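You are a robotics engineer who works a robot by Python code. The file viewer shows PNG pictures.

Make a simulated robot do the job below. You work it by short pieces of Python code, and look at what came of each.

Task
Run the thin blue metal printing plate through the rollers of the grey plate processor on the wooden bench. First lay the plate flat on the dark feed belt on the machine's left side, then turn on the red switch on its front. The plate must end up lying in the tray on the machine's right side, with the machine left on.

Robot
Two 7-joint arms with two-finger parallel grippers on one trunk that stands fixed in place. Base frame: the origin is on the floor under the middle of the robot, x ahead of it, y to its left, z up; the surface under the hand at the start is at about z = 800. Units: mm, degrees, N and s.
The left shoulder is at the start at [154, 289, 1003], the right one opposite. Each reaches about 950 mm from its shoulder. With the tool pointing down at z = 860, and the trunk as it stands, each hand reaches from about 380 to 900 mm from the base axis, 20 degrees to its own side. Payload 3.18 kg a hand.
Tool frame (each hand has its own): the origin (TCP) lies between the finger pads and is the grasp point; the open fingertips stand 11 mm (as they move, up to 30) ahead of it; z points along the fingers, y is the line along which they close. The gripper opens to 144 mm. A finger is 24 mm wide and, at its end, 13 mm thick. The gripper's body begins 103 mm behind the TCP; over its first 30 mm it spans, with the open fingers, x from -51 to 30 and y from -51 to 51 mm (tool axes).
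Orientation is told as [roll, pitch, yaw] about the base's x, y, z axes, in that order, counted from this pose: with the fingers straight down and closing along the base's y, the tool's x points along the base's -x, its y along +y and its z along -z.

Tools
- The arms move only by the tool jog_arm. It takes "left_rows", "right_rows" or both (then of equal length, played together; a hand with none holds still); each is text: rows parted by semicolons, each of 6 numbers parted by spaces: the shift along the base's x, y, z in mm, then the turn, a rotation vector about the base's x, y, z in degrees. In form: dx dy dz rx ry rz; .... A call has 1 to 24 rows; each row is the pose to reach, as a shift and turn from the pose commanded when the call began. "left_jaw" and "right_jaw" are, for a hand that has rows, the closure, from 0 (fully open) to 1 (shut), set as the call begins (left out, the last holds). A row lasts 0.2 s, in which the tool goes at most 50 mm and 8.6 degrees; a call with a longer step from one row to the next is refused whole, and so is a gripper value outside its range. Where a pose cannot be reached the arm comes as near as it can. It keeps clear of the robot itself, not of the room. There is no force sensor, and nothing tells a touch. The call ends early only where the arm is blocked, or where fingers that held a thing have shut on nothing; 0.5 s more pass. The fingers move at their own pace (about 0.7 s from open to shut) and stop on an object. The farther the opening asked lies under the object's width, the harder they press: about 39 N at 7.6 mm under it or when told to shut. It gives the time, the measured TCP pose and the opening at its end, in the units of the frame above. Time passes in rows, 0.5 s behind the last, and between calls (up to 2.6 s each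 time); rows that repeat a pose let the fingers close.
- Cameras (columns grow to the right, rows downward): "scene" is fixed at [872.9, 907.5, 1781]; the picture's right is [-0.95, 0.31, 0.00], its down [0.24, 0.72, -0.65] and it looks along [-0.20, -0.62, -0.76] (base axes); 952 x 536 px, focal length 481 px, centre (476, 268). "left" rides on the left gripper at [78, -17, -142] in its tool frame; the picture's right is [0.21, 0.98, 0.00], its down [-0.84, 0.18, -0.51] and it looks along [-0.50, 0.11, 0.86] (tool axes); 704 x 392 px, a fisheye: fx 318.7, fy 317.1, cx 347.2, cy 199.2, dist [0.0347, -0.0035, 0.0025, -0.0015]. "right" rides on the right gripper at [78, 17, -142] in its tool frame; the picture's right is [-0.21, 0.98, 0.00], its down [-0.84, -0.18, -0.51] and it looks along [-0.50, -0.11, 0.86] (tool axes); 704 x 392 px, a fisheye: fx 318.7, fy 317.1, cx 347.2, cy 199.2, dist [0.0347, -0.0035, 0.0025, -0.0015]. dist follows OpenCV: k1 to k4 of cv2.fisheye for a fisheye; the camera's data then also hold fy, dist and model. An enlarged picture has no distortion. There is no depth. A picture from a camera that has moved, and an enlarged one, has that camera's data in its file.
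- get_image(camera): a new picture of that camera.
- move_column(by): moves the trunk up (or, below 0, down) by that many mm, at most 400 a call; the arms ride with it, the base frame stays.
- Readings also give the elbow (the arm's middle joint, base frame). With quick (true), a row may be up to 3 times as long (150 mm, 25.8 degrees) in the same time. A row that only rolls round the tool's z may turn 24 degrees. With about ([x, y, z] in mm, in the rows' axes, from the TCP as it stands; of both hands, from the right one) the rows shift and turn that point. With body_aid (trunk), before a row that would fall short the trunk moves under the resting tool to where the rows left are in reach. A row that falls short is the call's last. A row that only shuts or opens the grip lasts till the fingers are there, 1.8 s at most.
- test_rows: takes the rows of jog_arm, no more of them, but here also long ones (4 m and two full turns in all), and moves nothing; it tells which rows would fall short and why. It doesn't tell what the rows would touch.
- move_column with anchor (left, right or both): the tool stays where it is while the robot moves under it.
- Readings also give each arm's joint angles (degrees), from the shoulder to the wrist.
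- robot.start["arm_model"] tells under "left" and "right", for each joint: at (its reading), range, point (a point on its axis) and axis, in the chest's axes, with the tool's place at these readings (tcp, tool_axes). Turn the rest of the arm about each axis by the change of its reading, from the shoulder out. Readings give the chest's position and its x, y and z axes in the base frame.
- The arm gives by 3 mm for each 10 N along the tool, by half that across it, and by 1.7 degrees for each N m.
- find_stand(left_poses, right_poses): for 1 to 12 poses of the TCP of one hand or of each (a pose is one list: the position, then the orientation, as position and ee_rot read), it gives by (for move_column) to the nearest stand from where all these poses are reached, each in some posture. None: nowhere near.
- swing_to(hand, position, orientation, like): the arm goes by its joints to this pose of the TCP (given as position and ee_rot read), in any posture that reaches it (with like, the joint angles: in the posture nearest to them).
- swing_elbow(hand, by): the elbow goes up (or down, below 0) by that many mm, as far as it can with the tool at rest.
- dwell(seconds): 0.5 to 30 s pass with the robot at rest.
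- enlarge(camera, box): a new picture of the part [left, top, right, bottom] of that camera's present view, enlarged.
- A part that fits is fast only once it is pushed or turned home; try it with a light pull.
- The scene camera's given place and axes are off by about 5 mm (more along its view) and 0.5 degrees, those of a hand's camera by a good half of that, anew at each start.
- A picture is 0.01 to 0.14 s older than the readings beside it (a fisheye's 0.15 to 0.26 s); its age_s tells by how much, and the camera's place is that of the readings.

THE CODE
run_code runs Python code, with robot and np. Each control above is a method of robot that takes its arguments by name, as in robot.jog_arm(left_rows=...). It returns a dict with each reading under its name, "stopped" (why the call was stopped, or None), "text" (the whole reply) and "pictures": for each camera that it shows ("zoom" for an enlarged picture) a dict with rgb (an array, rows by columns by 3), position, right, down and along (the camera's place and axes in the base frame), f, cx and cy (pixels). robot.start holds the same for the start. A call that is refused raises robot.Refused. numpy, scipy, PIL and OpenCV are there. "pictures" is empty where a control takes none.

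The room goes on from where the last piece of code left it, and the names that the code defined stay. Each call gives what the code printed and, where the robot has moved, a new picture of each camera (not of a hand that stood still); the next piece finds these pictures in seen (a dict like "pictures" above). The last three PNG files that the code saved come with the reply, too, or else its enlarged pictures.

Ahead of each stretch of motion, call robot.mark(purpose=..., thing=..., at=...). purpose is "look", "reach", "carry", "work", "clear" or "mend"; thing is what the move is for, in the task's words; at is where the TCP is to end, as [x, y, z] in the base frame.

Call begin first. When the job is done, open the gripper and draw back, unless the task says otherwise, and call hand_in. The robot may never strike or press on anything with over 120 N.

Request:
begin()

```text
The code runs in /workdir/runs/start0.
time_s: 0.0
left_position: [383.1, 170.8, 1116.7]
left_ee_rot: [0.0, 0.1, 0.1]
left_width: 144.1
left_joint angles: [162.7, 35.3, -70.8, 111.4, -95.9, 145.3, -144.8]
left_elbow: [381.7, 477.8, 1220.8]
right_position: [478.3, -130.2, 1084.3]
right_ee_rot: [0.0, -0.1, 0.0]
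right_width: 143.4
right_joint angles: [163.0, 29.5, -85.9, 102.1, -95.9, 132.1, -148.7]
right_elbow: [396.3, -441.3, 1229.5]
trunk travel left (down, up): [-93.0, 277.0]
chest position: [137.1, 0.5, 1013.9]
chest axes: [[0.861, -0.0002, -0.5086], [0.0002, 1.0, 0.0], [0.5086, -0.0001, 0.861]]
at 0 s; pictures: scene, right, left
```

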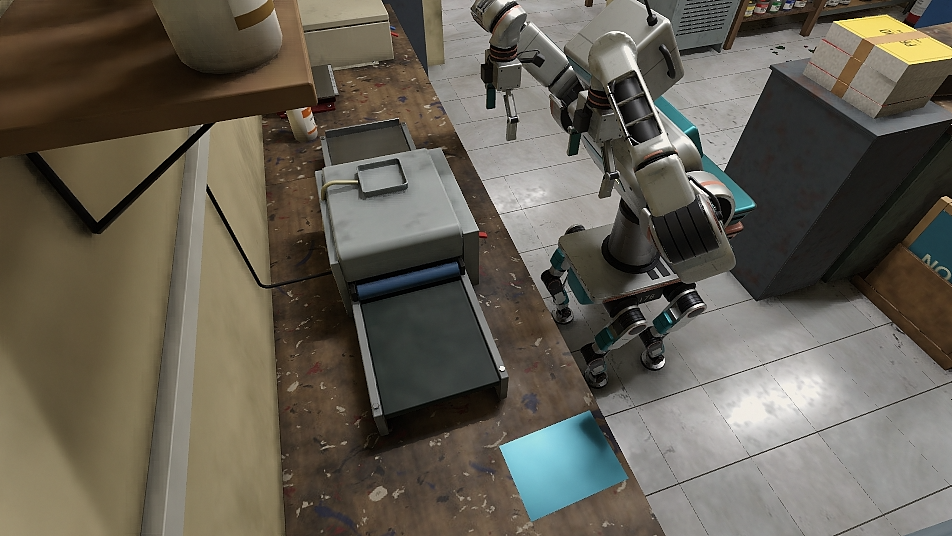

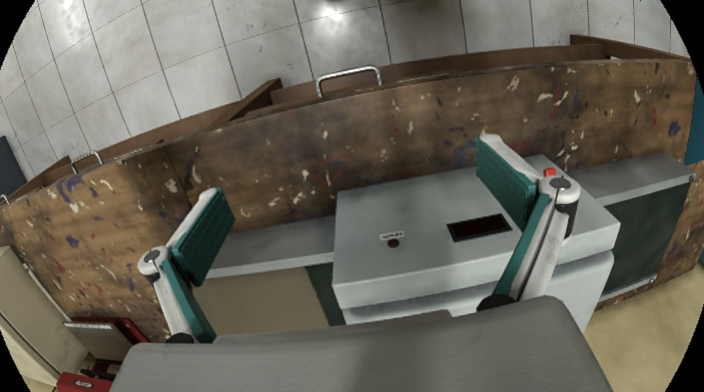

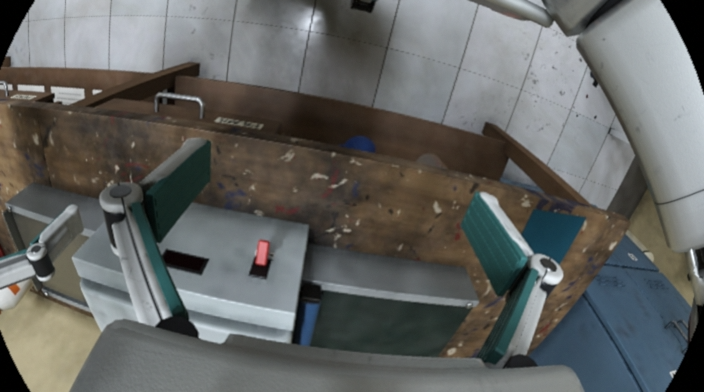

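```python
print(robot.start.keys())
for k,v in robot.start.items():
    if k!='pictures': print(k, v)
for c,p in robot.start['pictures'].items():
    print(c,{k:v for k,v in p.items() if k!='rgb'})
z1=robot.enlarge(camera='scene',box=[470,380,670,536])
z2=robot.enlarge(camera='scene',box=[320,230,540,450])
z3=robot.enlarge(camera='left',box=[480,170,640,290])
for z in (z1,z2,z3):
    print({k:v for k,v in z['pictures']['zoom'].items() if k!='rgb'}, z['pictures']['zoom']['rgb'].shape)
```

```text
dict_keys(['stopped', 'text', 'time_s', 'left_position', 'left_ee_rot', 'left_width', 'left_joint angles', 'left_elbow', 'right_position', 'right_ee_rot', 'right_width', 'right_joint angles', 'right_elbow', 'trunk travel left (down, up)', 'chest position', 'chest axes', 'pictures', 'arm_model'])
stopped None
text time_s: 0.0
left_position: [383.1, 170.8, 1116.7]
left_ee_rot: [0.0, 0.1, 0.1]
left_width: 144.1
left_joint angles: [162.7, 35.3, -70.8, 111.4, -95.9, 145.3, -144.8]
left_elbow: [381.7, 477.8, 1220.8]
right_position: [478.3, -130.2, 1084.3]
right_ee_rot: [0.0, -0.1, 0.0]
right_width: 143.4
right_joint angles: [163.0, 29.5, -85.9, 102.1, -95.9, 132.1, -148.7]
right_elbow: [396.3, -441.3, 1229.5]
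trunk travel left (down, up): [-93.0, 277.0]
chest position: [137.1, 0.5, 1013.9]
chest axes: [[0.861, -0.0002, -0.5086], [0.0002, 1.0, 0.0], [0.5086, -0.0001, 0.861]]
time_s 0.0
left_position [383.1, 170.8, 1116.7]
left_ee_rot [0.0, 0.1, 0.1]
left_width 144.1
left_joint angles [162.7, 35.3, -70.8, 111.4, -95.9, 145.3, -144.8]
left_elbow [381.7, 477.8, 1220.8]
right_position [478.3, -130.2, 1084.3]
right_ee_rot [0.0, -0.1, 0.0]
right_width 143.4
right_joint angles [163.0, 29.5, -85.9, 102.1, -95.9, 132.1, -148.7]
right_elbow [396.3, -441.3, 1229.5]
trunk travel left (down, up) [-93.0, 277.0]
chest position [137.1, 0.5, 1013.9]
chest axes [[0.861, -0.0002, -0.5086], [0.0002, 1.0, 0.0], [0.5086, -0.0001, 0.861]]
arm_model {'left': {'at': [162.74, 35.33, -70.76, 111.45, -95.93, 145.32, -144.77], 'range': [[-66.0, 170.0], [-23.0, 147.0], [-147.0, 147.0], [2.0, 144.0], [-164.0, 164.0], [-164.0, 164.0], [-172.0, 172.0]], 'point': [[20.0, 215.6, 0.0], [20.0, 288.6, 0.0], [46.5, 351.7, 85.1], [103.4, 475.0, 303.0], [83.9, 383.2, 364.0], [31.2, 171.1, 430.6], [59.1, 171.0, 383.2]], 'axis': [[0.0, -1.0, 0.0], [-0.955, 0.0, 0.2967], [-0.2421, -0.5783, -0.7791], [0.9582, -0.2688, -0.0982], [0.2306, 0.9284, -0.2914], [0.1756, 0.7094, 0.6826], [-0.5077, 0.0018, 0.8615]], 'slides': [False, False, False, False, False, False, False], 'tcp': [158.6, 170.6, 214.4], 'tool_axes': [[-0.8615, -0.0024, -0.5077], [-0.0011, 1.0, -0.0027], [0.5077, -0.0018, -0.8615]]}, 'right': {'at': [163.0, 29.48, -85.9, 102.06, -95.85, 132.14, -148.71], 'range': [[-66.0, 170.0], [-23.0, 147.0], [-147.0, 147.0], [2.0, 144.0], [-164.0, 164.0], [-164.0, 164.0], [-172.0, 172.0]], 'point': [[20.0, -215.6, 0.0], [20.0, -288.6, 0.0], [47.8, -342.3, 90.9], [115.0, -440.6, 318.4], [125.5, -347.6, 379.9], [130.2, -130.1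, 449.7], [158.1, -130.1, 402.4]], 'axis': [[0.0, -1.0, 0.0], [0.9563, 0.0, -0.2925], [0.2546, -0.4921, 0.8325], [-0.9641, -0.0622, 0.2581], [0.0204, 0.9519, 0.3056], [-0.1327, 0.74, -0.6594], [0.5086, -0.0001, -0.861]], 'slides': [False, False, False, False, False, False, False], 'tcp': [257.8, -130.1, 233.6], 'tool_axes': [[-0.861, 0.0002, -0.5086], [0.0002, 1.0, 0.0], [0.5086, -0.0001, -0.861]]}}
scene {'position': array([ 872.9,  907.5, 1781. ]), 'right': array([-0.951 ,  0.3091,  0.    ]), 'down': array([ 0.2355,  0.7248, -0.6475]), 'along': array([-0.2001, -0.6158, -0.7621]), 'f': 480.7, 'cx': 476.0, 'cy': 268.0, 'age_s': 0.049}
right {'position': array([ 399.6, -114.1, 1225.2]), 'right': array([0.2088, 0.978 , 0.0019]), 'down': array([ 0.8424, -0.1808,  0.5075]), 'along': array([ 0.4967, -0.1043, -0.8617]), 'f': 318.7, 'cx': 347.2, 'cy': 199.2, 'fy': 317.1, 'dist': array([ 0.0347, -0.0035,  0.0025, -0.0015]), 'model': 'fisheye', 'age_s': 0.198}
left {'position': array([ 305.2,  153.7, 1258.8]), 'right': array([-2.117e-01,  9.773e-01,  1.000e-04]), 'down': array([0.8436, 0.1828, 0.5049]), 'along': array([ 0.4934,  0.1069, -0.8632]), 'f': 318.7, 'cx': 347.2, 'cy': 199.2, 'fy': 317.1, 'dist': array([ 0.0347, -0.0035,  0.0025, -0.0015]), 'model': 'fisheye', 'age_s': 0.191}
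{'position': array([ 872.9,  907.5, 1781. ]), 'right': array([-0.951 ,  0.3091,  0.    ]), 'down': array([ 0.2355,  0.7248, -0.6475]), 'along': array([-0.2001, -0.6158, -0.7621]), 'f': 1651.7, 'cx': 153.0, 'cy': -384.8, 'age_s': 0.049} (536, 952, 3)
{'position': array([ 872.9,  907.5, 1781. ]), 'right': array([-0.951 ,  0.3091,  0.    ]), 'down': array([ 0.2355,  0.7248, -0.6475]), 'along': array([-0.2001, -0.6158, -0.7621]), 'f': 1171.2, 'cx': 588.1, 'cy': 92.6, 'age_s': 0.049} (536, 952, 3)
{'position': array([ 305.2,  153.7, 1258.8]), 'right': array([-2.117e-01,  9.773e-01,  1.000e-04]), 'down': array([0.8436, 0.1828, 0.5049]), 'along': array([ 0.4934,  0.1069, -0.8632]), 'f': 824.1, 'cx': -363.6, 'cy': 237.2, 'age_s': 0.191} (704, 704, 3)
at 0 s; pictures: 002_zoom.png, 003_zoom.png, 004_zoom.png
```

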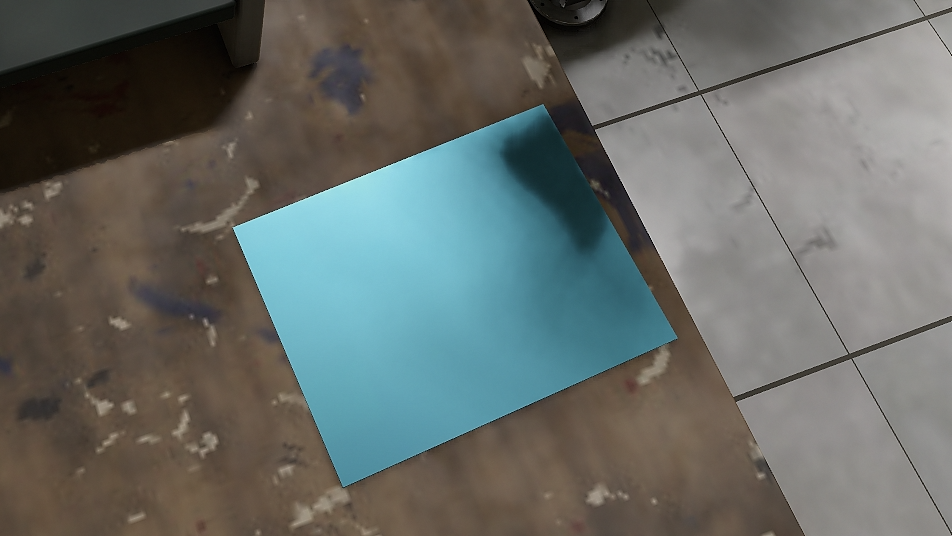

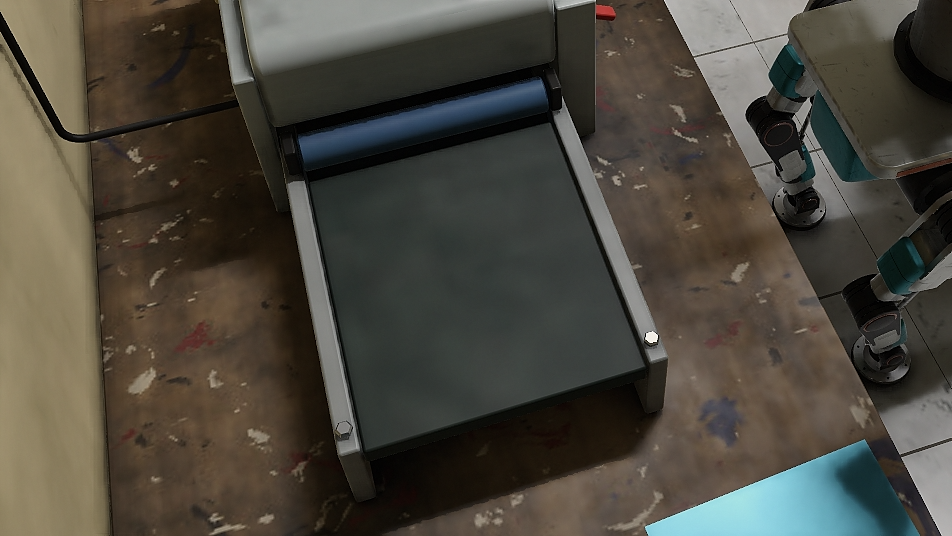

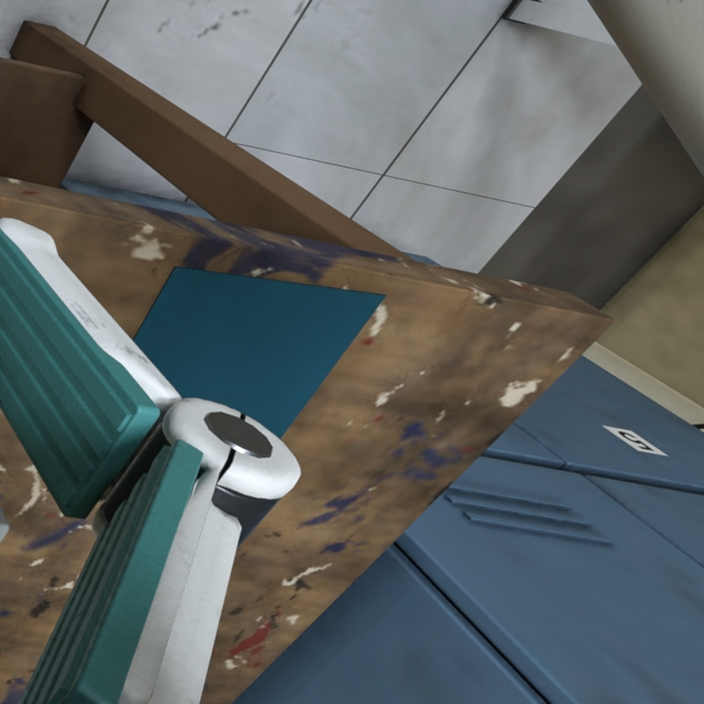

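```python
import cv2
from PIL import Image
from scipy.spatial.transform import Rotation as Rot
def ray(p,u,v):
    if p.get('model')=='fisheye':
        K=np.array([[p['f'],0,p['cx']],[0,p['fy'],p['cy']],[0,0,1.]])
        x,y=cv2.fisheye.undistortPoints(np.array([[[u,v]]],float),K,np.array(p['dist']))[0,0]
    else:
        x=(u-p['cx'])/p['f']; y=(v-p['cy'])/p.get('fy',p['f'])
    d=np.array(p['along'])+x*np.array(p['right'])+y*np.array(p['down'])
    return np.array(p['position'],float), d/np.linalg.norm(d)
def onz(p,u,v,z):
    o,d=ray(p,u,v); return o+d*(z-o[2])/d[2]
def tri(*obs):
    A=np.zeros((3,3));b=np.zeros(3);rs=[ray(*o) for o in obs]
    for o,d in rs:
        M=np.eye(3)-np.outer(d,d);A+=M;b+=M@o
    X=np.linalg.solve(A,b)
    return X.round(1),[round(float(np.linalg.norm(np.cross(X-o,d))),1) for o,d in rs]
def proj(p,X):
    d=np.array(X,float)-p['position'];c=np.array([d@p['right'],d@p['down'],d@p['along']])
    if p.get('model')=='fisheye':
        K=np.array([[p['f'],0,p['cx']],[0,p['fy'],p['cy']],[0,0,1.]])
        return cv2.fisheye.projectPoints(c.reshape(1,1,3),np.zeros(3),np.zeros(3),K,np.array(p['dist']))[0][0,0]
    return np.array([p['cx']+p['f']*c[0]/c[2],p['cy']+p['f']*c[1]/c[2]])
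Z1,Z2,Z3=[z['pictures']['zoom'] for z in (z1,z2,z3)]
print(tri((Z1,543.5,104),(Z3,174,267)))
print(tri((Z1,677.5,338),(Z3,385,295)))
print(tri((Z1,538,68),(Z3,148,244)))
print(tri((Z1,630,386),(Z3,368,342)))
print(tri((Z1,598,494),(Z3,384,398)))
for z in (790,800,810):
    print(z,[onz(Z1,*q,z).round(1) for q in [(543.5,104),(677.5,338),(343,487),(233,228)]])
    print(' edge',[onz(Z1,*q,z).round(1) for q in [(528,0),(805,536)]],[onz(Z2,*q,z).round(1) for q in [(665,0)]])
def zoom(cam,box):
    return robot.enlarge(camera=cam,box=box)['pictures']['zoom']
Z4=zoom('left',[220,200,360,350])
Z5=zoom('left',[380,230,520,370])
Z6=zoom('scene',[420,200,520,300])
```

```text
(array([511.4, 566.6, 798.3]), [5.3, 5.3])
(array([502.1, 717.2, 798.7]), [4.5, 4.5])
(array([501.4, 543. , 794.4]), [4.2, 4.2])
(array([539.9, 731.7, 798.5]), [4.2, 4.2])
(array([582.6, 775.3, 799.1]), [3.8, 3.8])
790 [array([503.8, 566.4, 790. ]), array([494.6, 717.5, 790. ]), array([706.6, 730. , 790. ]), array([715.9, 579.3, 790. ])]
 edge [array([480.9, 498.5, 790. ]), array([480.9, 828.3, 790. ])] [array([481. ,  -2.5, 790. ])]
800 [array([507.5, 569.9, 800. ]), array([498.5, 719.4, 800. ]), array([708.3, 731.8, 800. ]), array([717.5, 582.6, 800. ])]
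 edge [array([484.8, 502.7, 800. ]), array([484.9, 829.1, 800. ])] [array([484.9,   6.7, 800. ])]
810 [array([511.2, 573.3, 810. ]), array([502.3, 721.3, 810. ]), array([710. , 733.6, 810. ]), array([719.1, 586. , 810. ])]
 edge [array([488.8, 506.8, 810. ]), array([488.8, 829.9, 810. ])] [array([488.9,  15.9, 810. ])]
at 0 s; pictures: 005_zoom.png, 006_zoom.png, 007_zoom.png
```

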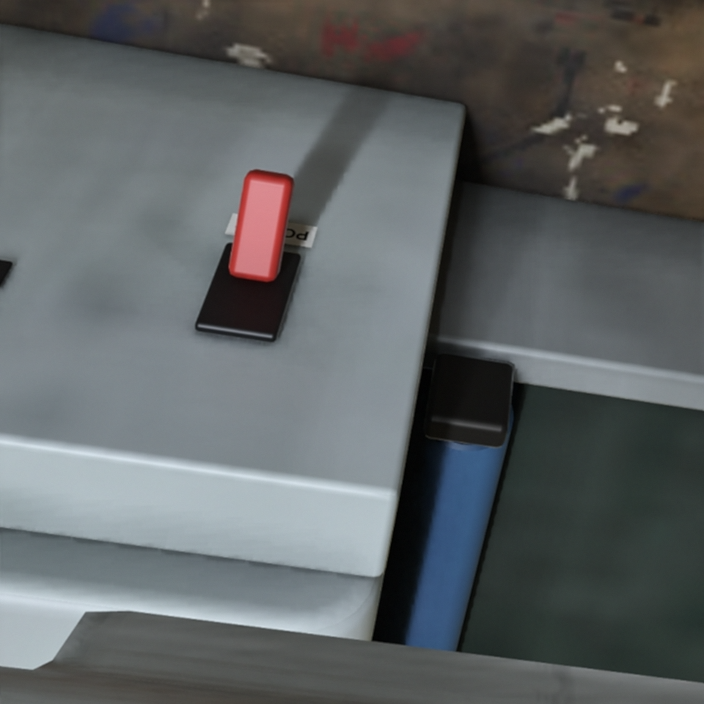

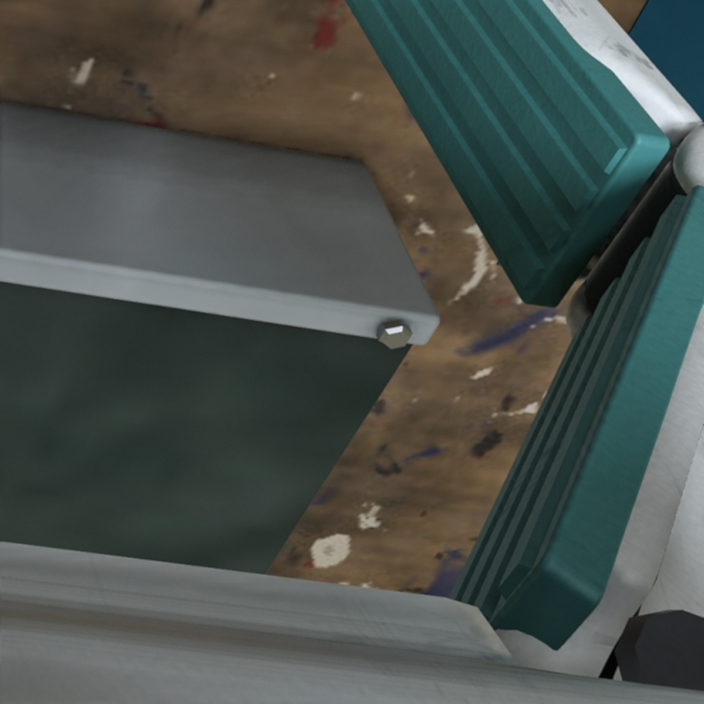

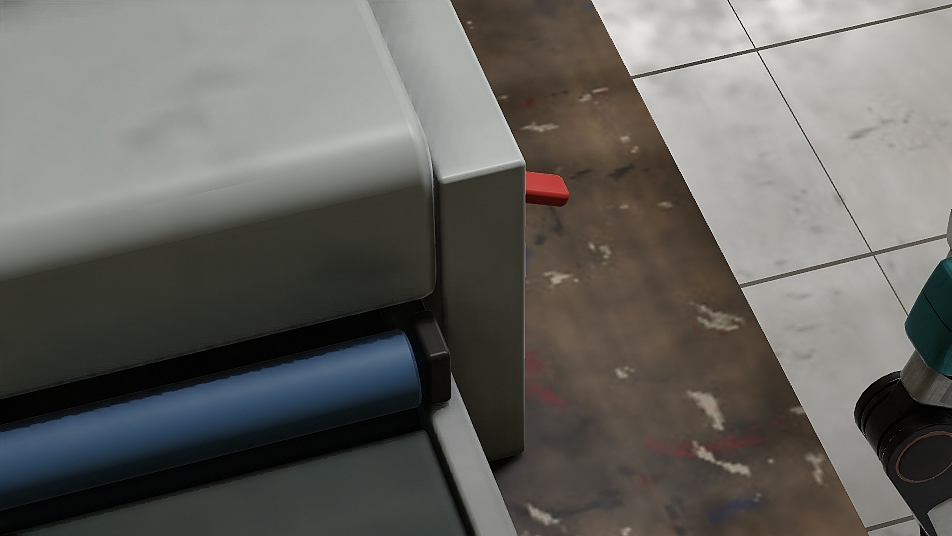

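```python
def projN(p,X):
    d=X-p['position'];c=np.stack([d@p['right'],d@p['down'],d@p['along']],-1)
    if p.get('model')=='fisheye':
        r=np.hypot(c[...,0],c[...,1]);th=np.arctan2(r,c[...,2]);k=p['dist']
        td=th*(1+k[0]*th**2+k[1]*th**4+k[2]*th**6+k[3]*th**8);s=td/np.maximum(r,1e-9)
        return np.stack([p['cx']+p['f']*s*c[...,0],p['cy']+p['fy']*s*c[...,1]],-1)
    uv=np.stack([p['cx']+p['f']*c[...,0]/c[...,2],p['cy']+p['f']*c[...,1]/c[...,2]],-1)
    uv[c[...,2]<=0]=-1e4
    return uv
def ortho(p,x0,x1,y0,y1,z,s=1.):
    # rows: x from x1 down to x0 ; cols: y from y1 down to y0
    xs=np.arange(x1,x0,-1/s);ys=np.arange(y1,y0,-1/s)
    X=np.stack(np.broadcast_arrays(xs[:,None],ys[None,:],np.array(float(z))),-1)
    uv=projN(p,X).astype(np.float32)
    return cv2.remap(p['rgb'],uv[...,0],uv[...,1],cv2.INTER_CUBIC)
P0=robot.start['pictures']
ims=[ortho(P0[c],440,800,-500,950,800,1.) for c in ('scene','left','right')]
Image.fromarray(np.vstack(ims)).save('o.png')
print('bolt',tri((Z2,652,338),(Z5,394,335)))
print('rail top corner',tri((Z2,668,358),(Z5,439,320)))
print('rail bottom corner',tri((Z2,662,409),(Z5,366,165)))
print('panel top corner',tri((Z6,525,165),(Z4,397,492)),tri((Z6,441,182),(Z4,383,576)))
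print('panel bottom corner',tri((Z6,524,451),(Z4,466,104)))
print('switch tip',tri((Z6,569,195),(Z4,291,180)))
print('bearing',tri((Z6,447,352),(Z4,505,428)))
```

```text
bolt (array([677.6, 463.9, 898.8]), [5.6, 5.6])
rail top corner (array([670.3, 483.1, 893.7]), [5.7, 5.7])
rail bottom corner (array([671. , 484.3, 799.8]), [5.4, 5.4])
panel top corner (array([627.5, 162.1, 997.3]), [6.5, 6.5]) (array([664.8, 162.5, 998.8]), [6.1, 6.1])
panel bottom corner (array([628. , 162.4, 799.4]), [6.6, 6.6])
switch tip (array([588.2, 109.8, 914.5]), [6.3, 6.3])
bearing (array([674.2, 196.2, 927.4]), [5.9, 5.9])
at 0 s; pictures: o.png
```

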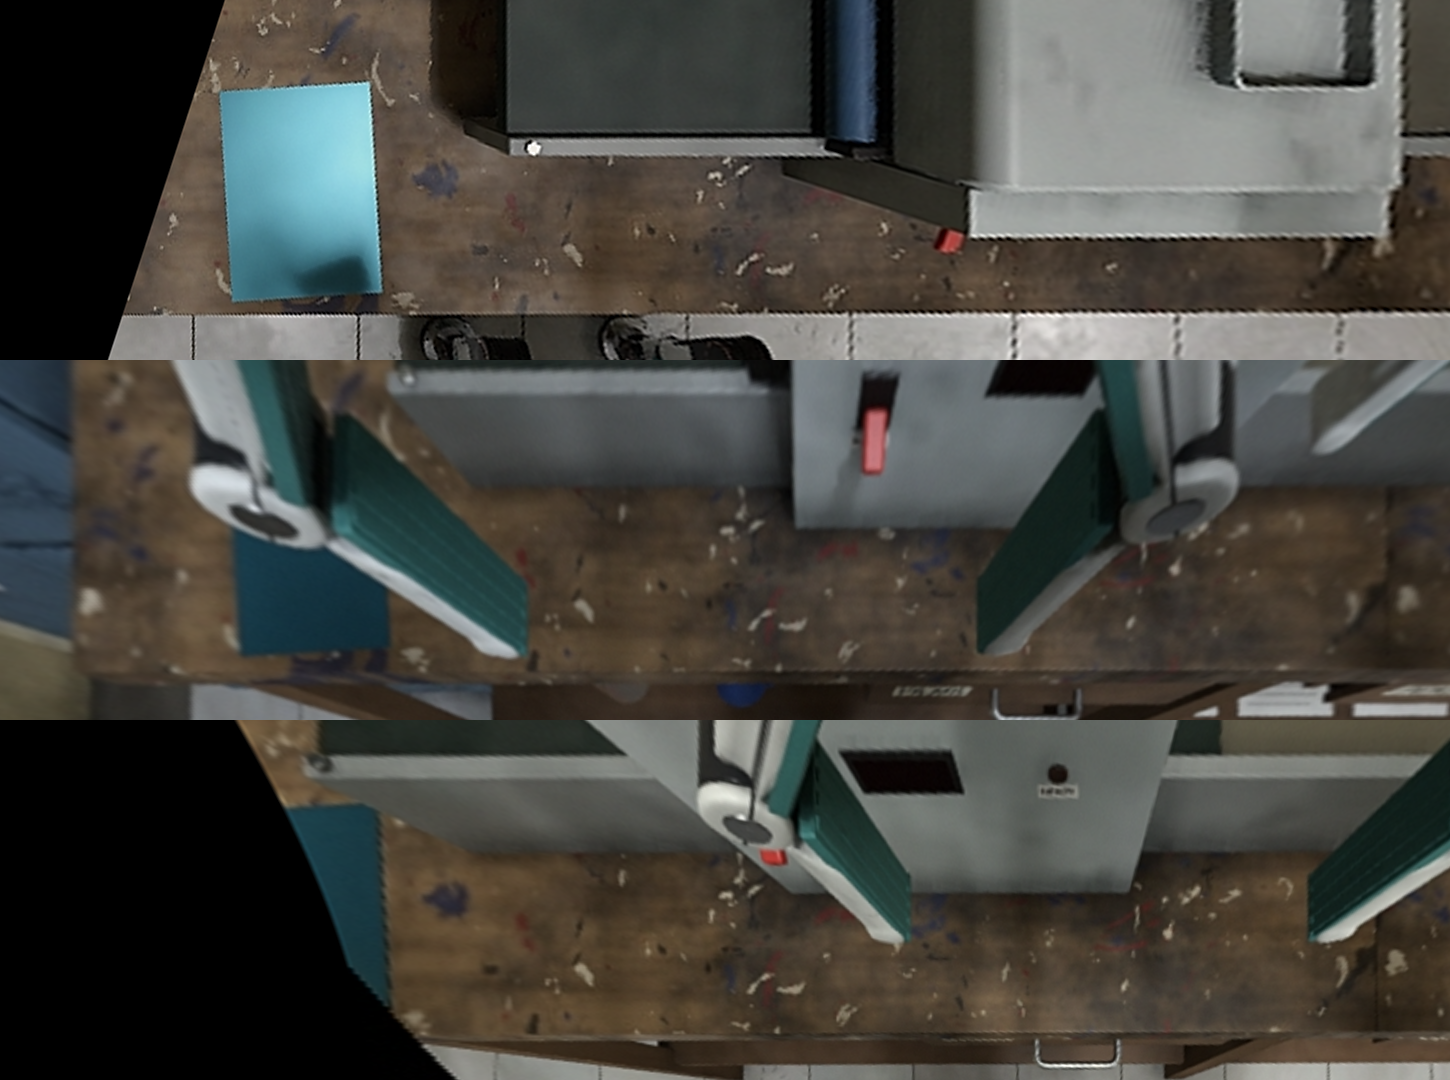

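```python
Z7=zoom('scene',[300,100,460,190])
Z8=zoom('right',[160,170,260,290])
Z9=zoom('scene',[470,70,630,200])
Z10=zoom('left',[0,170,130,330])
Z11=zoom('right',[150,190,370,350])
Image.fromarray(Z7['rgb']).save('a.png')
Image.fromarray(np.hstack([Z8['rgb'],Z10['rgb'],Z11['rgb']])).save('b.png')
Image.fromarray(Z9['rgb']).save('c.png')
for z in (880,885,890,894):
    print(z,'belt',[onz(Z2,*q,z).round(1) for q in [(646,367),(363,452),(310,182),(551,124)]])
print('rails',[onz(Z2,*q,894).round(1) for q in [(668,358),(650,363),(359,451),(339,456),(287,182),(305,180),(553,112),(567,108)]])
```

```text
880 belt [array([683.7, 482.8, 880. ]), array([924.4, 482.9, 880. ]), array([921.4, 203.7, 880. ]), array([683.7, 206.8, 880. ])]
885 belt [array([684.7, 485.2, 885. ]), array([924.1, 485.2, 885. ]), array([921.1, 207.6, 885. ]), array([684.8, 210.7, 885. ])]
890 belt [array([685.8, 487.5, 890. ]), array([923.9, 487.6, 890. ]), array([920.9, 211.6, 890. ]), array([685.8, 214.6, 890. ])]
894 belt [array([686.6, 489.4, 894. ]), array([923.6, 489.5, 894. ]), array([920.7, 214.7, 894. ]), array([686.7, 217.7, 894. ])]
rails [array([666.4, 487.4, 894. ]), array([682.2, 487. , 894. ]), array([926.5, 487.7, 894. ]), array([942.2, 486.9, 894. ]), array([941.1, 208. , 894. ]), array([924.7, 210.9, 894. ]), array([680.4, 203.9, 894. ]), array([665.9, 203.3, 894. ])]
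at 0 s; pictures: a.png, c.png
```

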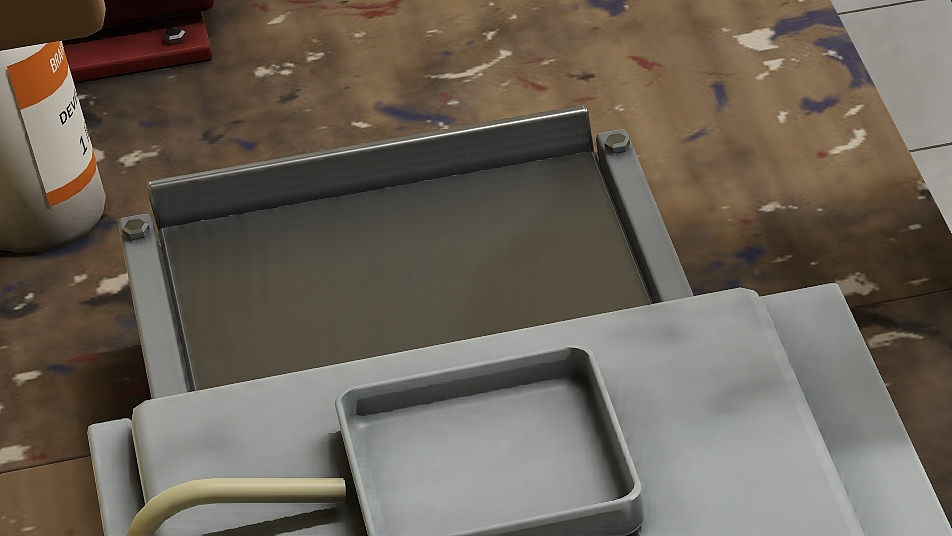

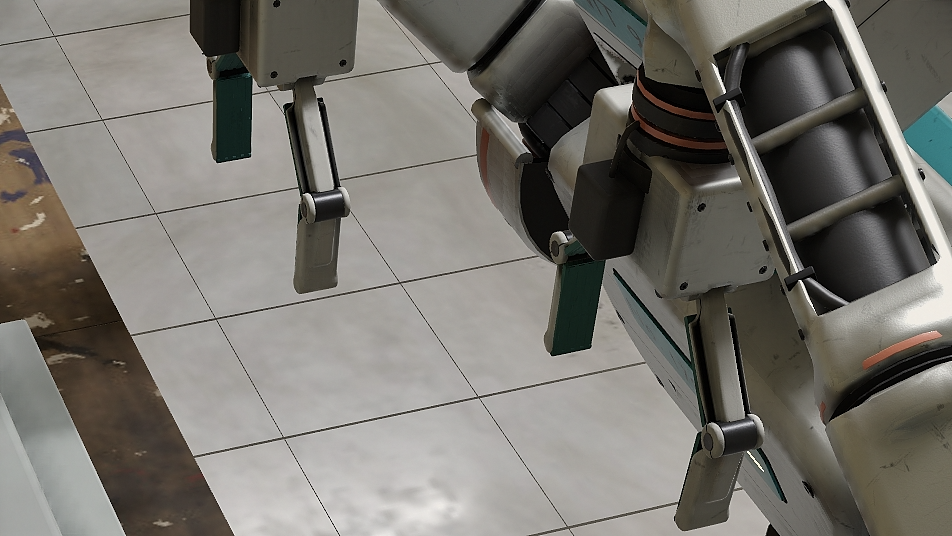

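View /workdir/runs/start0/b.png

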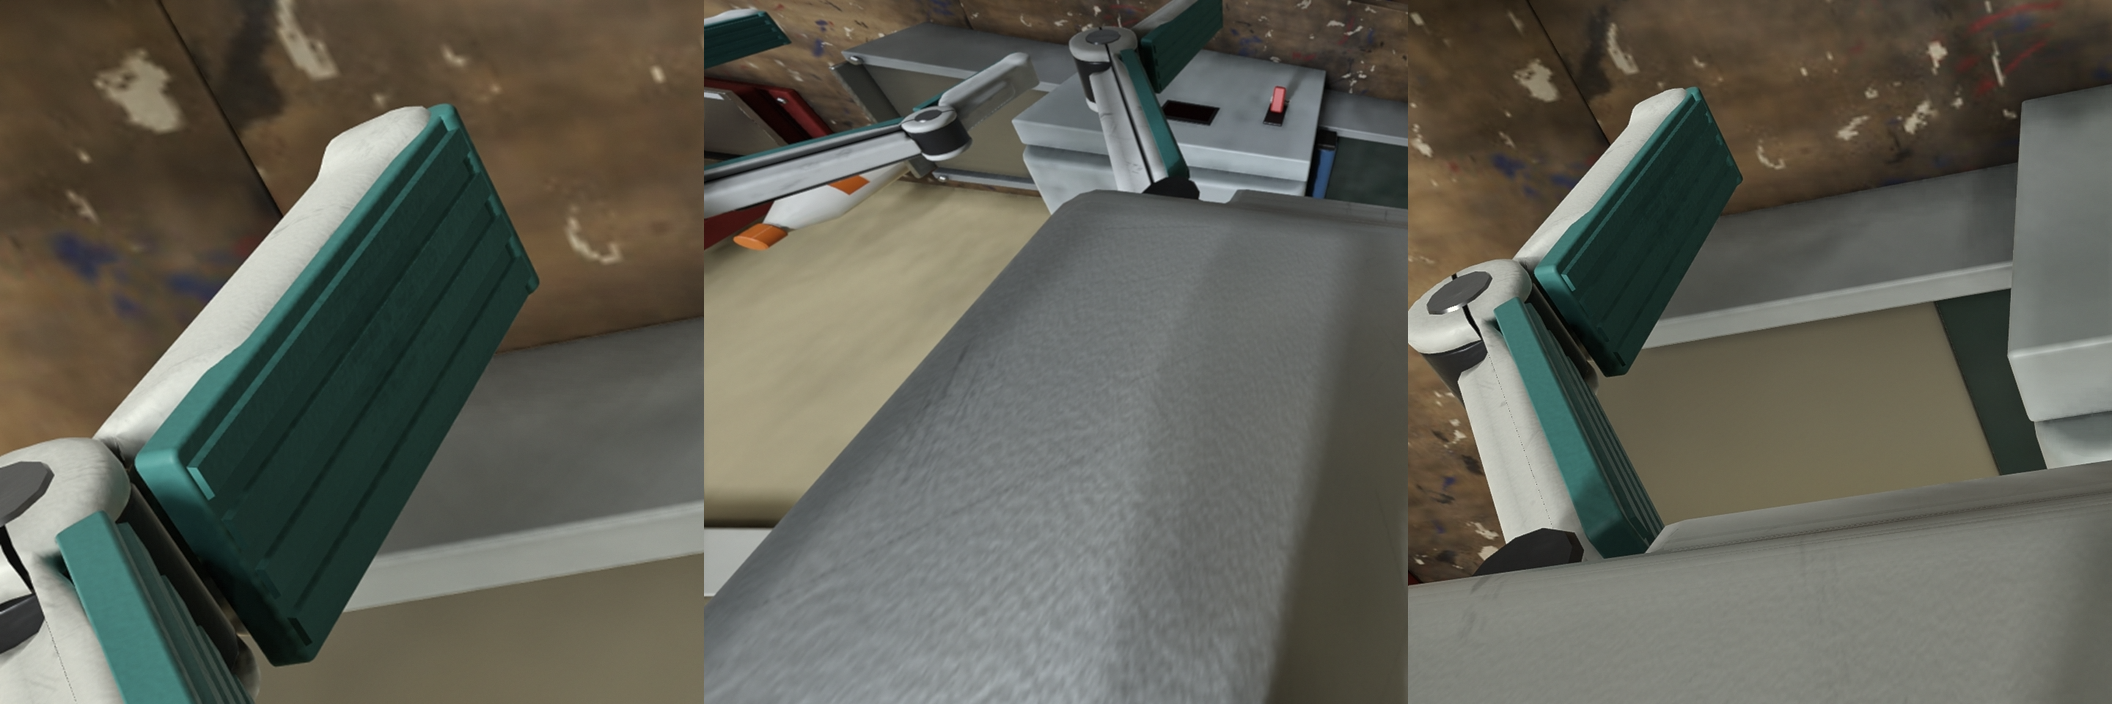

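```python
print('tray',[onz(Z7,*q,885).round(1) for q in [(592,152),(162,229)]])
print('tray start',[onz(P0['right'],*q,885).round(1) for q in [(305,267),(328,325)]])
Z12=zoom('left',[140,125,230,245]);Z13=zoom('left',[450,180,570,300]);Z14=zoom('right',[460,120,580,240])
Image.fromarray(Z12['rgb']).save('a.png');Image.fromarray(Z13['rgb']).save('b2.png');Image.fromarray(Z14['rgb']).save('c.png')
for nm,c,w in (('L',robot.start['left_position'],144.1),('R',robot.start['right_position'],143.4)):
    for sy in (-1,1):
        for sx in (-1,1):
            X=np.array(c)+[12*sx,sy*w/2,-11]
            print(nm,sy,sx,proj(Z9,X).round(1), proj({('L',-1):Z12,('L',1):Z13,('R',-1):Z8,('R',1):Z14}[nm,sy],X).round(1))
```

```text
tray [array([ 686.6, -475.2,  885. ]), array([ 919.8, -475.3,  885. ])]
tray start [array([ 694.9, -238.9,  885. ]), array([ 836.3, -240.5,  885. ])]
L -1 -1 [575.5 340.8] [585.3 117.9]
L -1 1 [536.4 348.8] [585.  329.5]
L 1 -1 [696.7 501.7] [117.1  95.8]
L 1 1 [654.8 511.2] [ 44.  245.6]
R -1 -1 [237.4 145.1] [451.1 120.6]
R -1 1 [202.8 151.3] [538.9 301.5]
R 1 -1 [314.5 265.8] [ 82.4 191.3]
R 1 1 [277.7 272.9] [ 81.5 368.5]
at 0 s; pictures: a.png, b2.png, c.png
```

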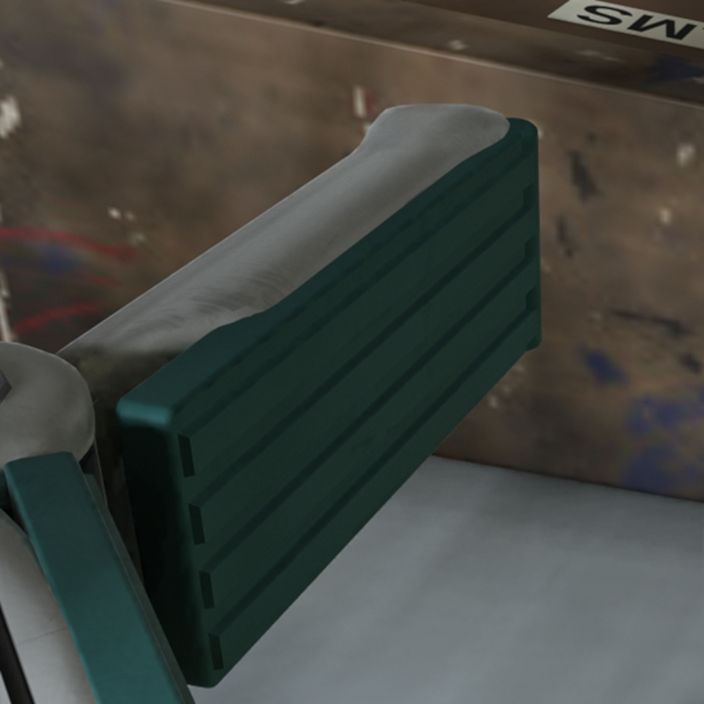

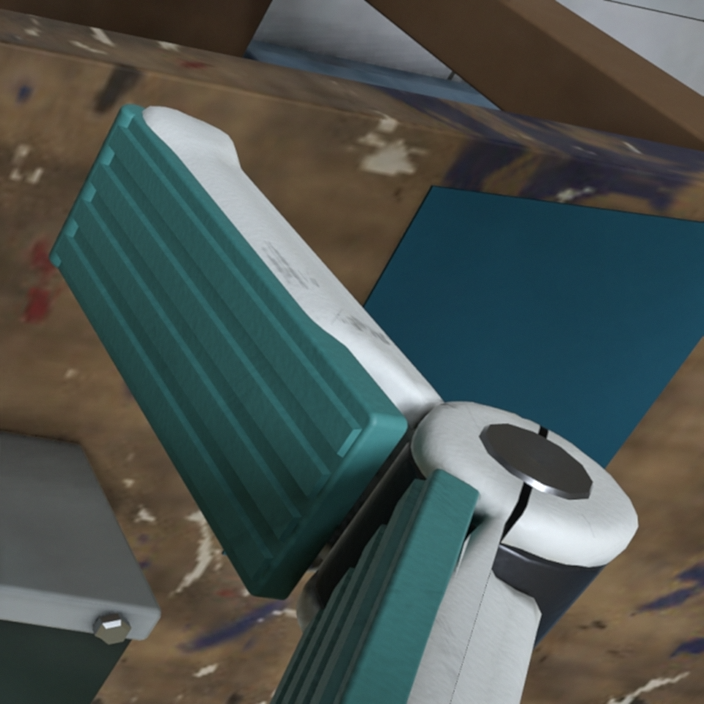

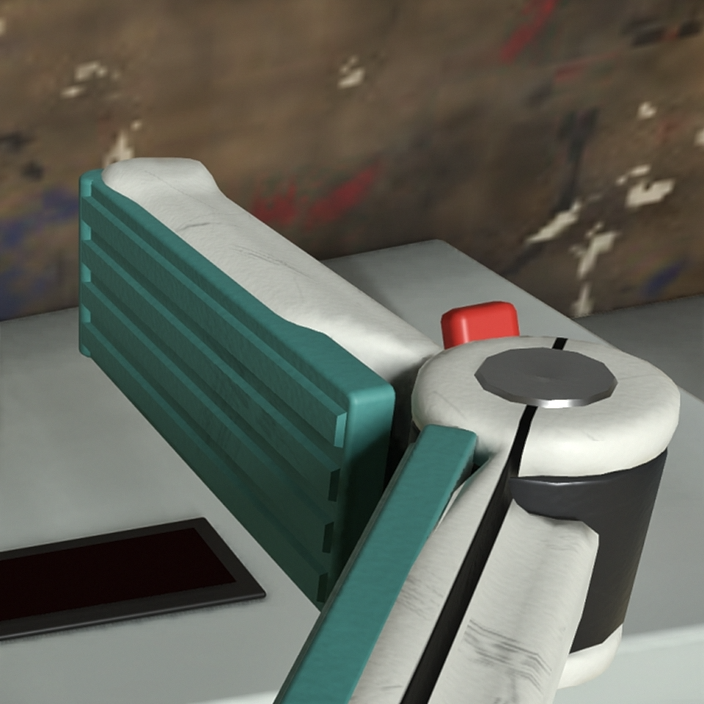

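```python
from scipy.optimize import least_squares
R0=np.diag([-1.,1,-1])
def Rtool(rpy): return Rot.from_euler('xyz',rpy,degrees=True).as_matrix()@R0
def rpy_of(R): return Rot.from_matrix(R@R0).as_euler('xyz',degrees=True)
def corr(p,q):
    # q: 3 shift + 3 rot (deg), camera axes
    M=np.stack([p['right'],p['down'],p['along']],1);M2=M@Rot.from_rotvec(np.radians(q[3:6])).as_matrix()
    r=dict(p);r['position']=p['position']+M@q[:3];r['right'],r['down'],r['along']=M2.T;return r
# automatic matches on the bench plane
def zoom_at(cam,X,half,P=None):
    p=(P or P0)[cam];u,v=proj(p,X);H,W=p['rgb'].shape[:2]
    if not(half<u<W-half and half<v<H-half): return None
    return zoom(cam,[int(u-half),int(v-half),int(u+half),int(v+half)])
def hp(a):
    g=cv2.cvtColor(a,cv2.COLOR_RGB2GRAY).astype(np.float32);return cv2.GaussianBlur(g,(0,0),1.5)-cv2.GaussianBlur(g,(0,0),12)
def match(pa,pb,X,h=18,m=18,s=3.):
    x,y,z=X
    A=hp(ortho(pa,x-h,x+h,y-h,y+h,z,s));B=hp(ortho(pb,x-h-m,x+h+m,y-h-m,y+h+m,z,s))
    r=cv2.matchTemplate(B,A,cv2.TM_CCOEFF_NORMED);_,mx,_,l=cv2.minMaxLoc(r)
    return mx,np.array([x+m-l[1]/s,y+m-l[0]/s,z])
tracks=[]
for X in [(545,376,800),(538,200,800),(532,170,800),(506,108,800),(625,233,800),(620,515,800),(640,333,800),(570,305,800),(533,-160,800),(580,777,800),(505,545,800),(555,-455,800),(550,-378,800),(600,228,800)]:
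    zs=zoom_at('scene',X,22)
    if zs is None: continue
    t=[('scene',zs,*proj(zs,X))];sc=[]
    for c in ('left','right'):
        zc=zoom_at(c,X,30)
        if zc is None: continue
        mx,Y=match(zs,zc,X);sc.append((c,round(mx,2),(Y-X).round(1)[:2]))
        if mx>0.7: t.append((c,zc,*proj(zc,Y)))
    print(X,sc)
    if len(t)>1: tracks.append(dict(obs=t,bench=True))
man={'bolt':[('scene',Z2,652,338),('left',Z5,394,335)],'railtop':[('scene',Z2,668,358),('left',Z5,439,320)],
'ptop':[('scene',Z6,525,165),('left',Z4,397,492)],'ptop2':[('scene',Z6,441,182),('left',Z4,383,576)],'pbot':[('scene',Z6,524,451),('left',Z4,466,104),('right',Z14,441,239)],
'c1':[('scene',Z1,543.5,104),('left',Z3,174,267)],'c2':[('scene',Z1,677.5,338),('left',Z3,385,295)]}
for k,v in man.items(): tracks.append(dict(obs=v,bench=False,name=k))
def tip(side,sx,sy,r=robot.start,dz=11):
    return np.array(r[side+'_position'])+Rtool(r[side+'_ee_rot'])@[-12*sx,sy*r[side+'_width']/2,dz]
anch=[('scene',Z9,571.5,352,tip('left',0,-1)),('scene',Z9,234,159.5,tip('right',0,-1))]
def BA(tracks,anch):
    cams=['scene','left','right'];X0=np.array([tri(*[o[1:] for o in t['obs']])[0] for t in tracks])
    def f(v):
        q=dict(zip(cams,v[:18].reshape(3,6)));zb=v[18];X=v[19:].reshape(-1,3);r=[]
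        r+=list(q['scene']/[4,4,8,.4,.4,.4])+list(q['left']/[2,2,3,.25,.25,.25])+list(q['right']/[2,2,3,.25,.25,.25])+[(zb-800)/5]
        for t,x in zip(tracks,X):
            for c,p,u,w in t['obs']:
                o,d=ray(corr(p,q[c]),u,w);r+=list(np.cross(x-o,d)/0.6)
            if t['bench']: r.append((x[2]-zb)/0.1)
        for c,p,u,w,x in anch:
            o,d=ray(corr(p,q[c]),u,w);r+=list(np.cross(x-o,d)/1.5)
        return np.array(r)
    s=least_squares(f,np.r_[np.zeros(18),800,X0.ravel()]);v=s.x
    sd=np.sqrt(np.diag(np.linalg.inv(s.jac.T@s.jac)))
    print('cost',s.cost,'zb',v[18],sd[18]);print(v[:18].reshape(3,6).round(2))
    for t,x in zip(tracks,v[19:].reshape(-1,3)):
        if 'name' in t: print(t['name'],x.round(1))
    return dict(zip(cams,v[:18].reshape(3,6))),v[18]
Q,zb=BA(tracks,anch)
def Rh(a,pitch=0):
    a=np.radians(a);p=np.radians(pitch)
    z=np.array([np.cos(a)*np.cos(p),np.sin(a)*np.cos(p),-np.sin(p)]);x=np.array([np.sin(a),-np.cos(a),0]);return np.stack([x,np.cross(z,x),z],1)
for a in (-30,-45,-60):
    o=list(rpy_of(Rh(a)))
    print(a,o,robot.find_stand(left_poses=[[590,645,826,0,0,45],[455,705,800]+o,[400,760,800]+o,[710,515,886]+o,[790,560,886]+o])['text'])
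Image.fromarray(Z4['rgb']).save('a.png')
```

```text
(545, 376, 800) [('left', 0.98, array([  6., -11.])), ('right', 0.98, array([  2. , -11.7]))]
(538, 200, 800) [('left', 0.99, array([  6. , -13.7])), ('right', 0.99, array([  2.3, -12.3]))]
(532, 170, 800) [('left', 0.99, array([  5.7, -14. ])), ('right', 0.99, array([  2.3, -12.7]))]
(506, 108, 800) [('left', 0.96, array([  5.7, -15. ])), ('right', 0.97, array([  2.7, -13. ]))]
(625, 233, 800) [('left', 0.98, array([  6.7, -13. ])), ('right', 0.98, array([  2., -12.]))]
(620, 515, 800) [('left', 0.19, array([ 18., -17.]))]
(640, 333, 800) [('left', 0.42, array([  6.3, -11.3])), ('right', 0.42, array([  1.3, -11.3]))]
(570, 305, 800) [('left', 0.98, array([  6.3, -12. ])), ('right', 0.98, array([  2. , -11.7]))]
(533, -160, 800) [('left', 0.42, array([  2.3, -18. ])), ('right', 0.99, array([  3., -15.]))]
(505, 545, 800) [('left', 0.97, array([ 5.7, -9.3]))]
(555, -455, 800) [('left', 0.27, array([-18. ,   5.3])), ('right', 0.84, array([  3.3, -16.7]))]
(550, -378, 800) [('left', 0.23, array([16., 17.])), ('right', 0.58, array([  3.7, -16.3]))]
(600, 228, 800) [('left', 0.97, array([  6.7, -13. ])), ('right', 0.97, array([  2. , -12.3]))]
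cost 3.810525787032727 zb 798.2879242937988 2.205362596339084
[[-2.1  -0.03  1.47  0.3  -0.31  0.02]
 [ 1.26 -0.73  3.23  0.08  0.04 -0.08]
 [-0.2   1.   -0.02 -0.13 -0.07  0.02]]
bolt [678.7 459.8 898.6]
railtop [671.3 478.8 893.5]
ptop [630.8 159.4 997. ]
ptop2 [668.3 159.9 998.4]
pbot [630.8 159.3 800.3]
c1 [512.6 560.6 799.5]
c2 [503.  710.5 799. ]
-30 [np.float64(-90.0), np.float64(0.0), np.float64(60.00000000000002)] by: 0.0
-45 [np.float64(-90.0), np.float64(0.0), np.float64(45.0)] by: None
-60 [np.float64(-90.0), np.float64(0.0), np.float64(30.000000000000018)] by: None
at 0 s; pictures: scene, a.png
```

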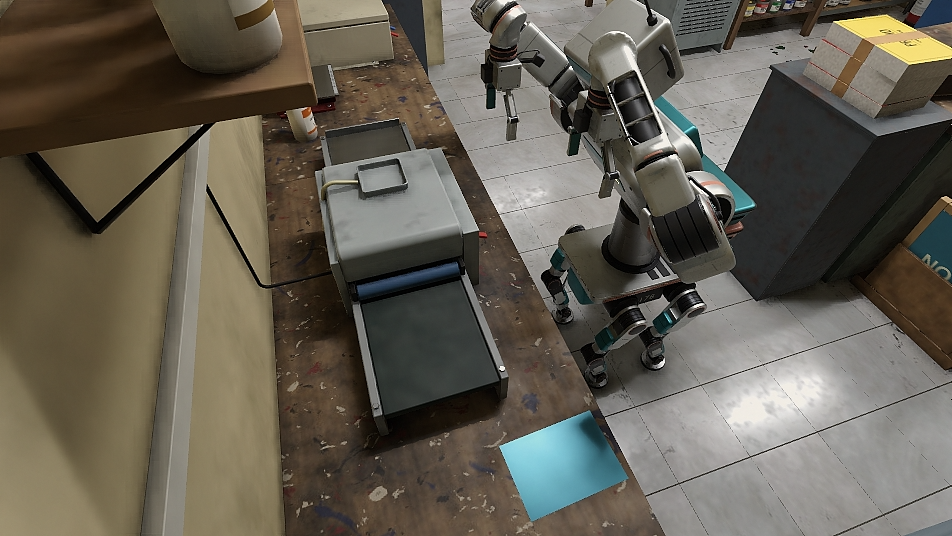

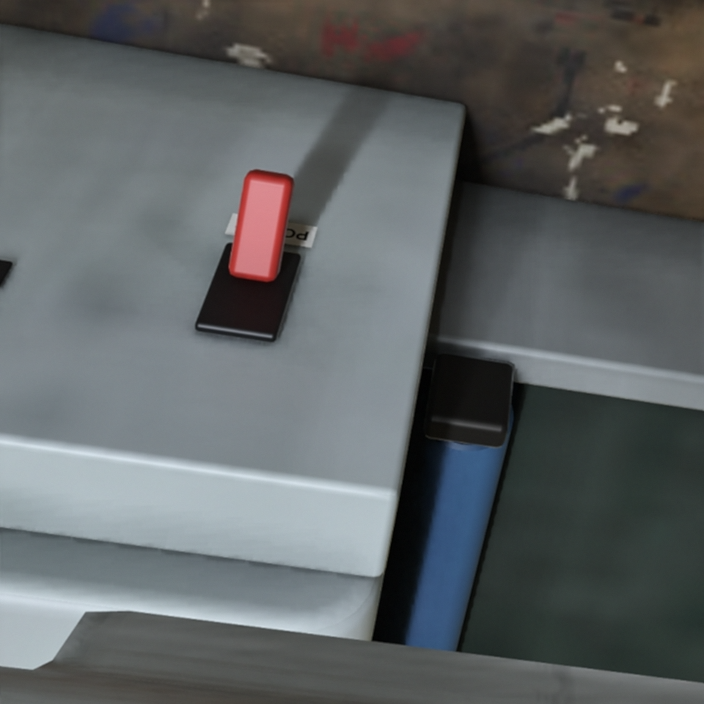

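```python
AM=robot.start['arm_model']
def fk(side,q,r=robot.start):
    m=AM[side];R=np.eye(3);t=np.zeros(3);pts=[]
    for a,p,q0,qi in zip(m['axis'],m['point'],m['at'],q):
        a=np.array(a);a/=np.linalg.norm(a);p=np.array(p);pts.append(R@p+t)
        Ri=Rot.from_rotvec(a*np.radians(qi-q0)).as_matrix();t=t+R@(p-Ri@p);R=R@Ri
    C=np.array(r['chest axes']).T;c=np.array(r['chest position'])
    return C@(R@np.array(m['tcp'])+t)+c,C@R@np.array(m['tool_axes']).T,np.array(pts)@C.T+c
p,R,pts=fk('left',robot.start['left_joint angles']);print(p,R.round(3),pts.round())
def ik(side,P,R,q0,w=0.02):
    rg=np.array(AM[side]['range']);q0=np.clip(q0,rg[:,0]+2.1,rg[:,1]-2.1)
    def f(q):
        p,Rq,_=fk(side,q);return np.r_[p-P,np.degrees(Rot.from_matrix(Rq@R.T).as_rotvec())*3,w*(q-q0)]
    s=least_squares(f,q0,bounds=(rg[:,0]+2,rg[:,1]-2),max_nfev=60);return s.x,np.linalg.norm(s.fun[:6])
def row(P,R,P_0,R_0): return ' '.join('%.2f'%v for v in np.r_[np.array(P)-P_0,np.degrees(Rot.from_matrix(R@R_0.T).as_rotvec())])
cur={s:(np.array(robot.start[s+'_position']),Rtool(robot.start[s+'_ee_rot'])) for s in('left','right')}
def test(side,poses): return robot.test_rows(**{side+'_rows':'; '.join(row(P,R,*cur[side]) for P,R in poses)})['text']
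for a in (0,-20,-30,-35,-40,-45):
    o=list(rpy_of(Rh(a)));zz=Rh(a)[:,2]
    print(a,[robot.find_stand(left_poses=[list(P)+o])['text'] for P in [np.array([455,700,800]),np.array([455,700,800])-50*zz,[710,510,886],[780,560,886]]])
for a in (-20,-30,-40):
    zz=Rh(a)[:,2]
    print(a,test('left',[([590,640,880],Rtool([0,0,45])),([590,640,826],Rtool([0,0,45])),([520,640,826],Rtool([0,0,45])),([500,650,860],Rtool([0,0,45])),(np.array([455,700,800])-55*zz,Rh(a)),([455,700,800],Rh(a)),([455,700,920],Rh(a)),([710,510,920],Rh(a)),([710,510,886],Rh(a)),([780,560,886],Rh(a))]))
```

```text
[ 382.92500031  170.85085494 1117.69682191] [[-1.    -0.002 -0.003]
 [-0.002  1.    -0.002]
 [ 0.003 -0.002 -1.   ]] [[ 154.  216. 1004.]
 [ 154.  289. 1004.]
 [ 221.  352. 1063.]
 [ 381.  475. 1222.]
 [ 395.  383. 1284.]
 [ 384.  171. 1369.]
 [ 383.  171. 1314.]]
0 ['by: 0.0', 'by: 0.0', 'by: 0.0', 'by: 0.0']
-20 ['by: 0.0', 'by: 0.0', 'by: 0.0', 'by: 0.0']
-30 ['by: 0.0', 'by: 0.0', 'by: 0.0', 'by: 0.0']
-35 ['by: 0.0', 'by: 0.0', 'by: 0.0', 'by: 0.0']
-40 ['by: 0.0', 'by: 0.0', 'by: 0.0', 'by: 0.0']
-45 ['by: 0.0', 'by: 0.0', 'by: 0.0', 'by: 0.0']
-20 left hand would fall short: row 4, 5, 6, 7, 8, 9, 10 (row 4: joint 7 at its end (1 is at the shoulder); short by 37.0 mm and 0.0 degrees; another posture of the arm reaches the last pose; with body_aid the robot looks for a place from which the rows are in reach)
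-30 left hand would fall short: row 4, 5, 6, 7, 8, 9, 10 (row 4: joint 7 at its end (1 is at the shoulder); short by 37.0 mm and 0.0 degrees; another posture of the arm reaches the last pose; with body_aid the robot looks for a place from which the rows are in reach)
-40 left hand would fall short: row 4, 5, 6, 7, 8, 9, 10 (row 4: joint 7 at its end (1 is at the shoulder); short by 37.0 mm and 0.0 degrees; another posture of the arm reaches the last pose; with body_aid the robot looks for a place from which the rows are in reach)
at 0 s; pictures: scene
```

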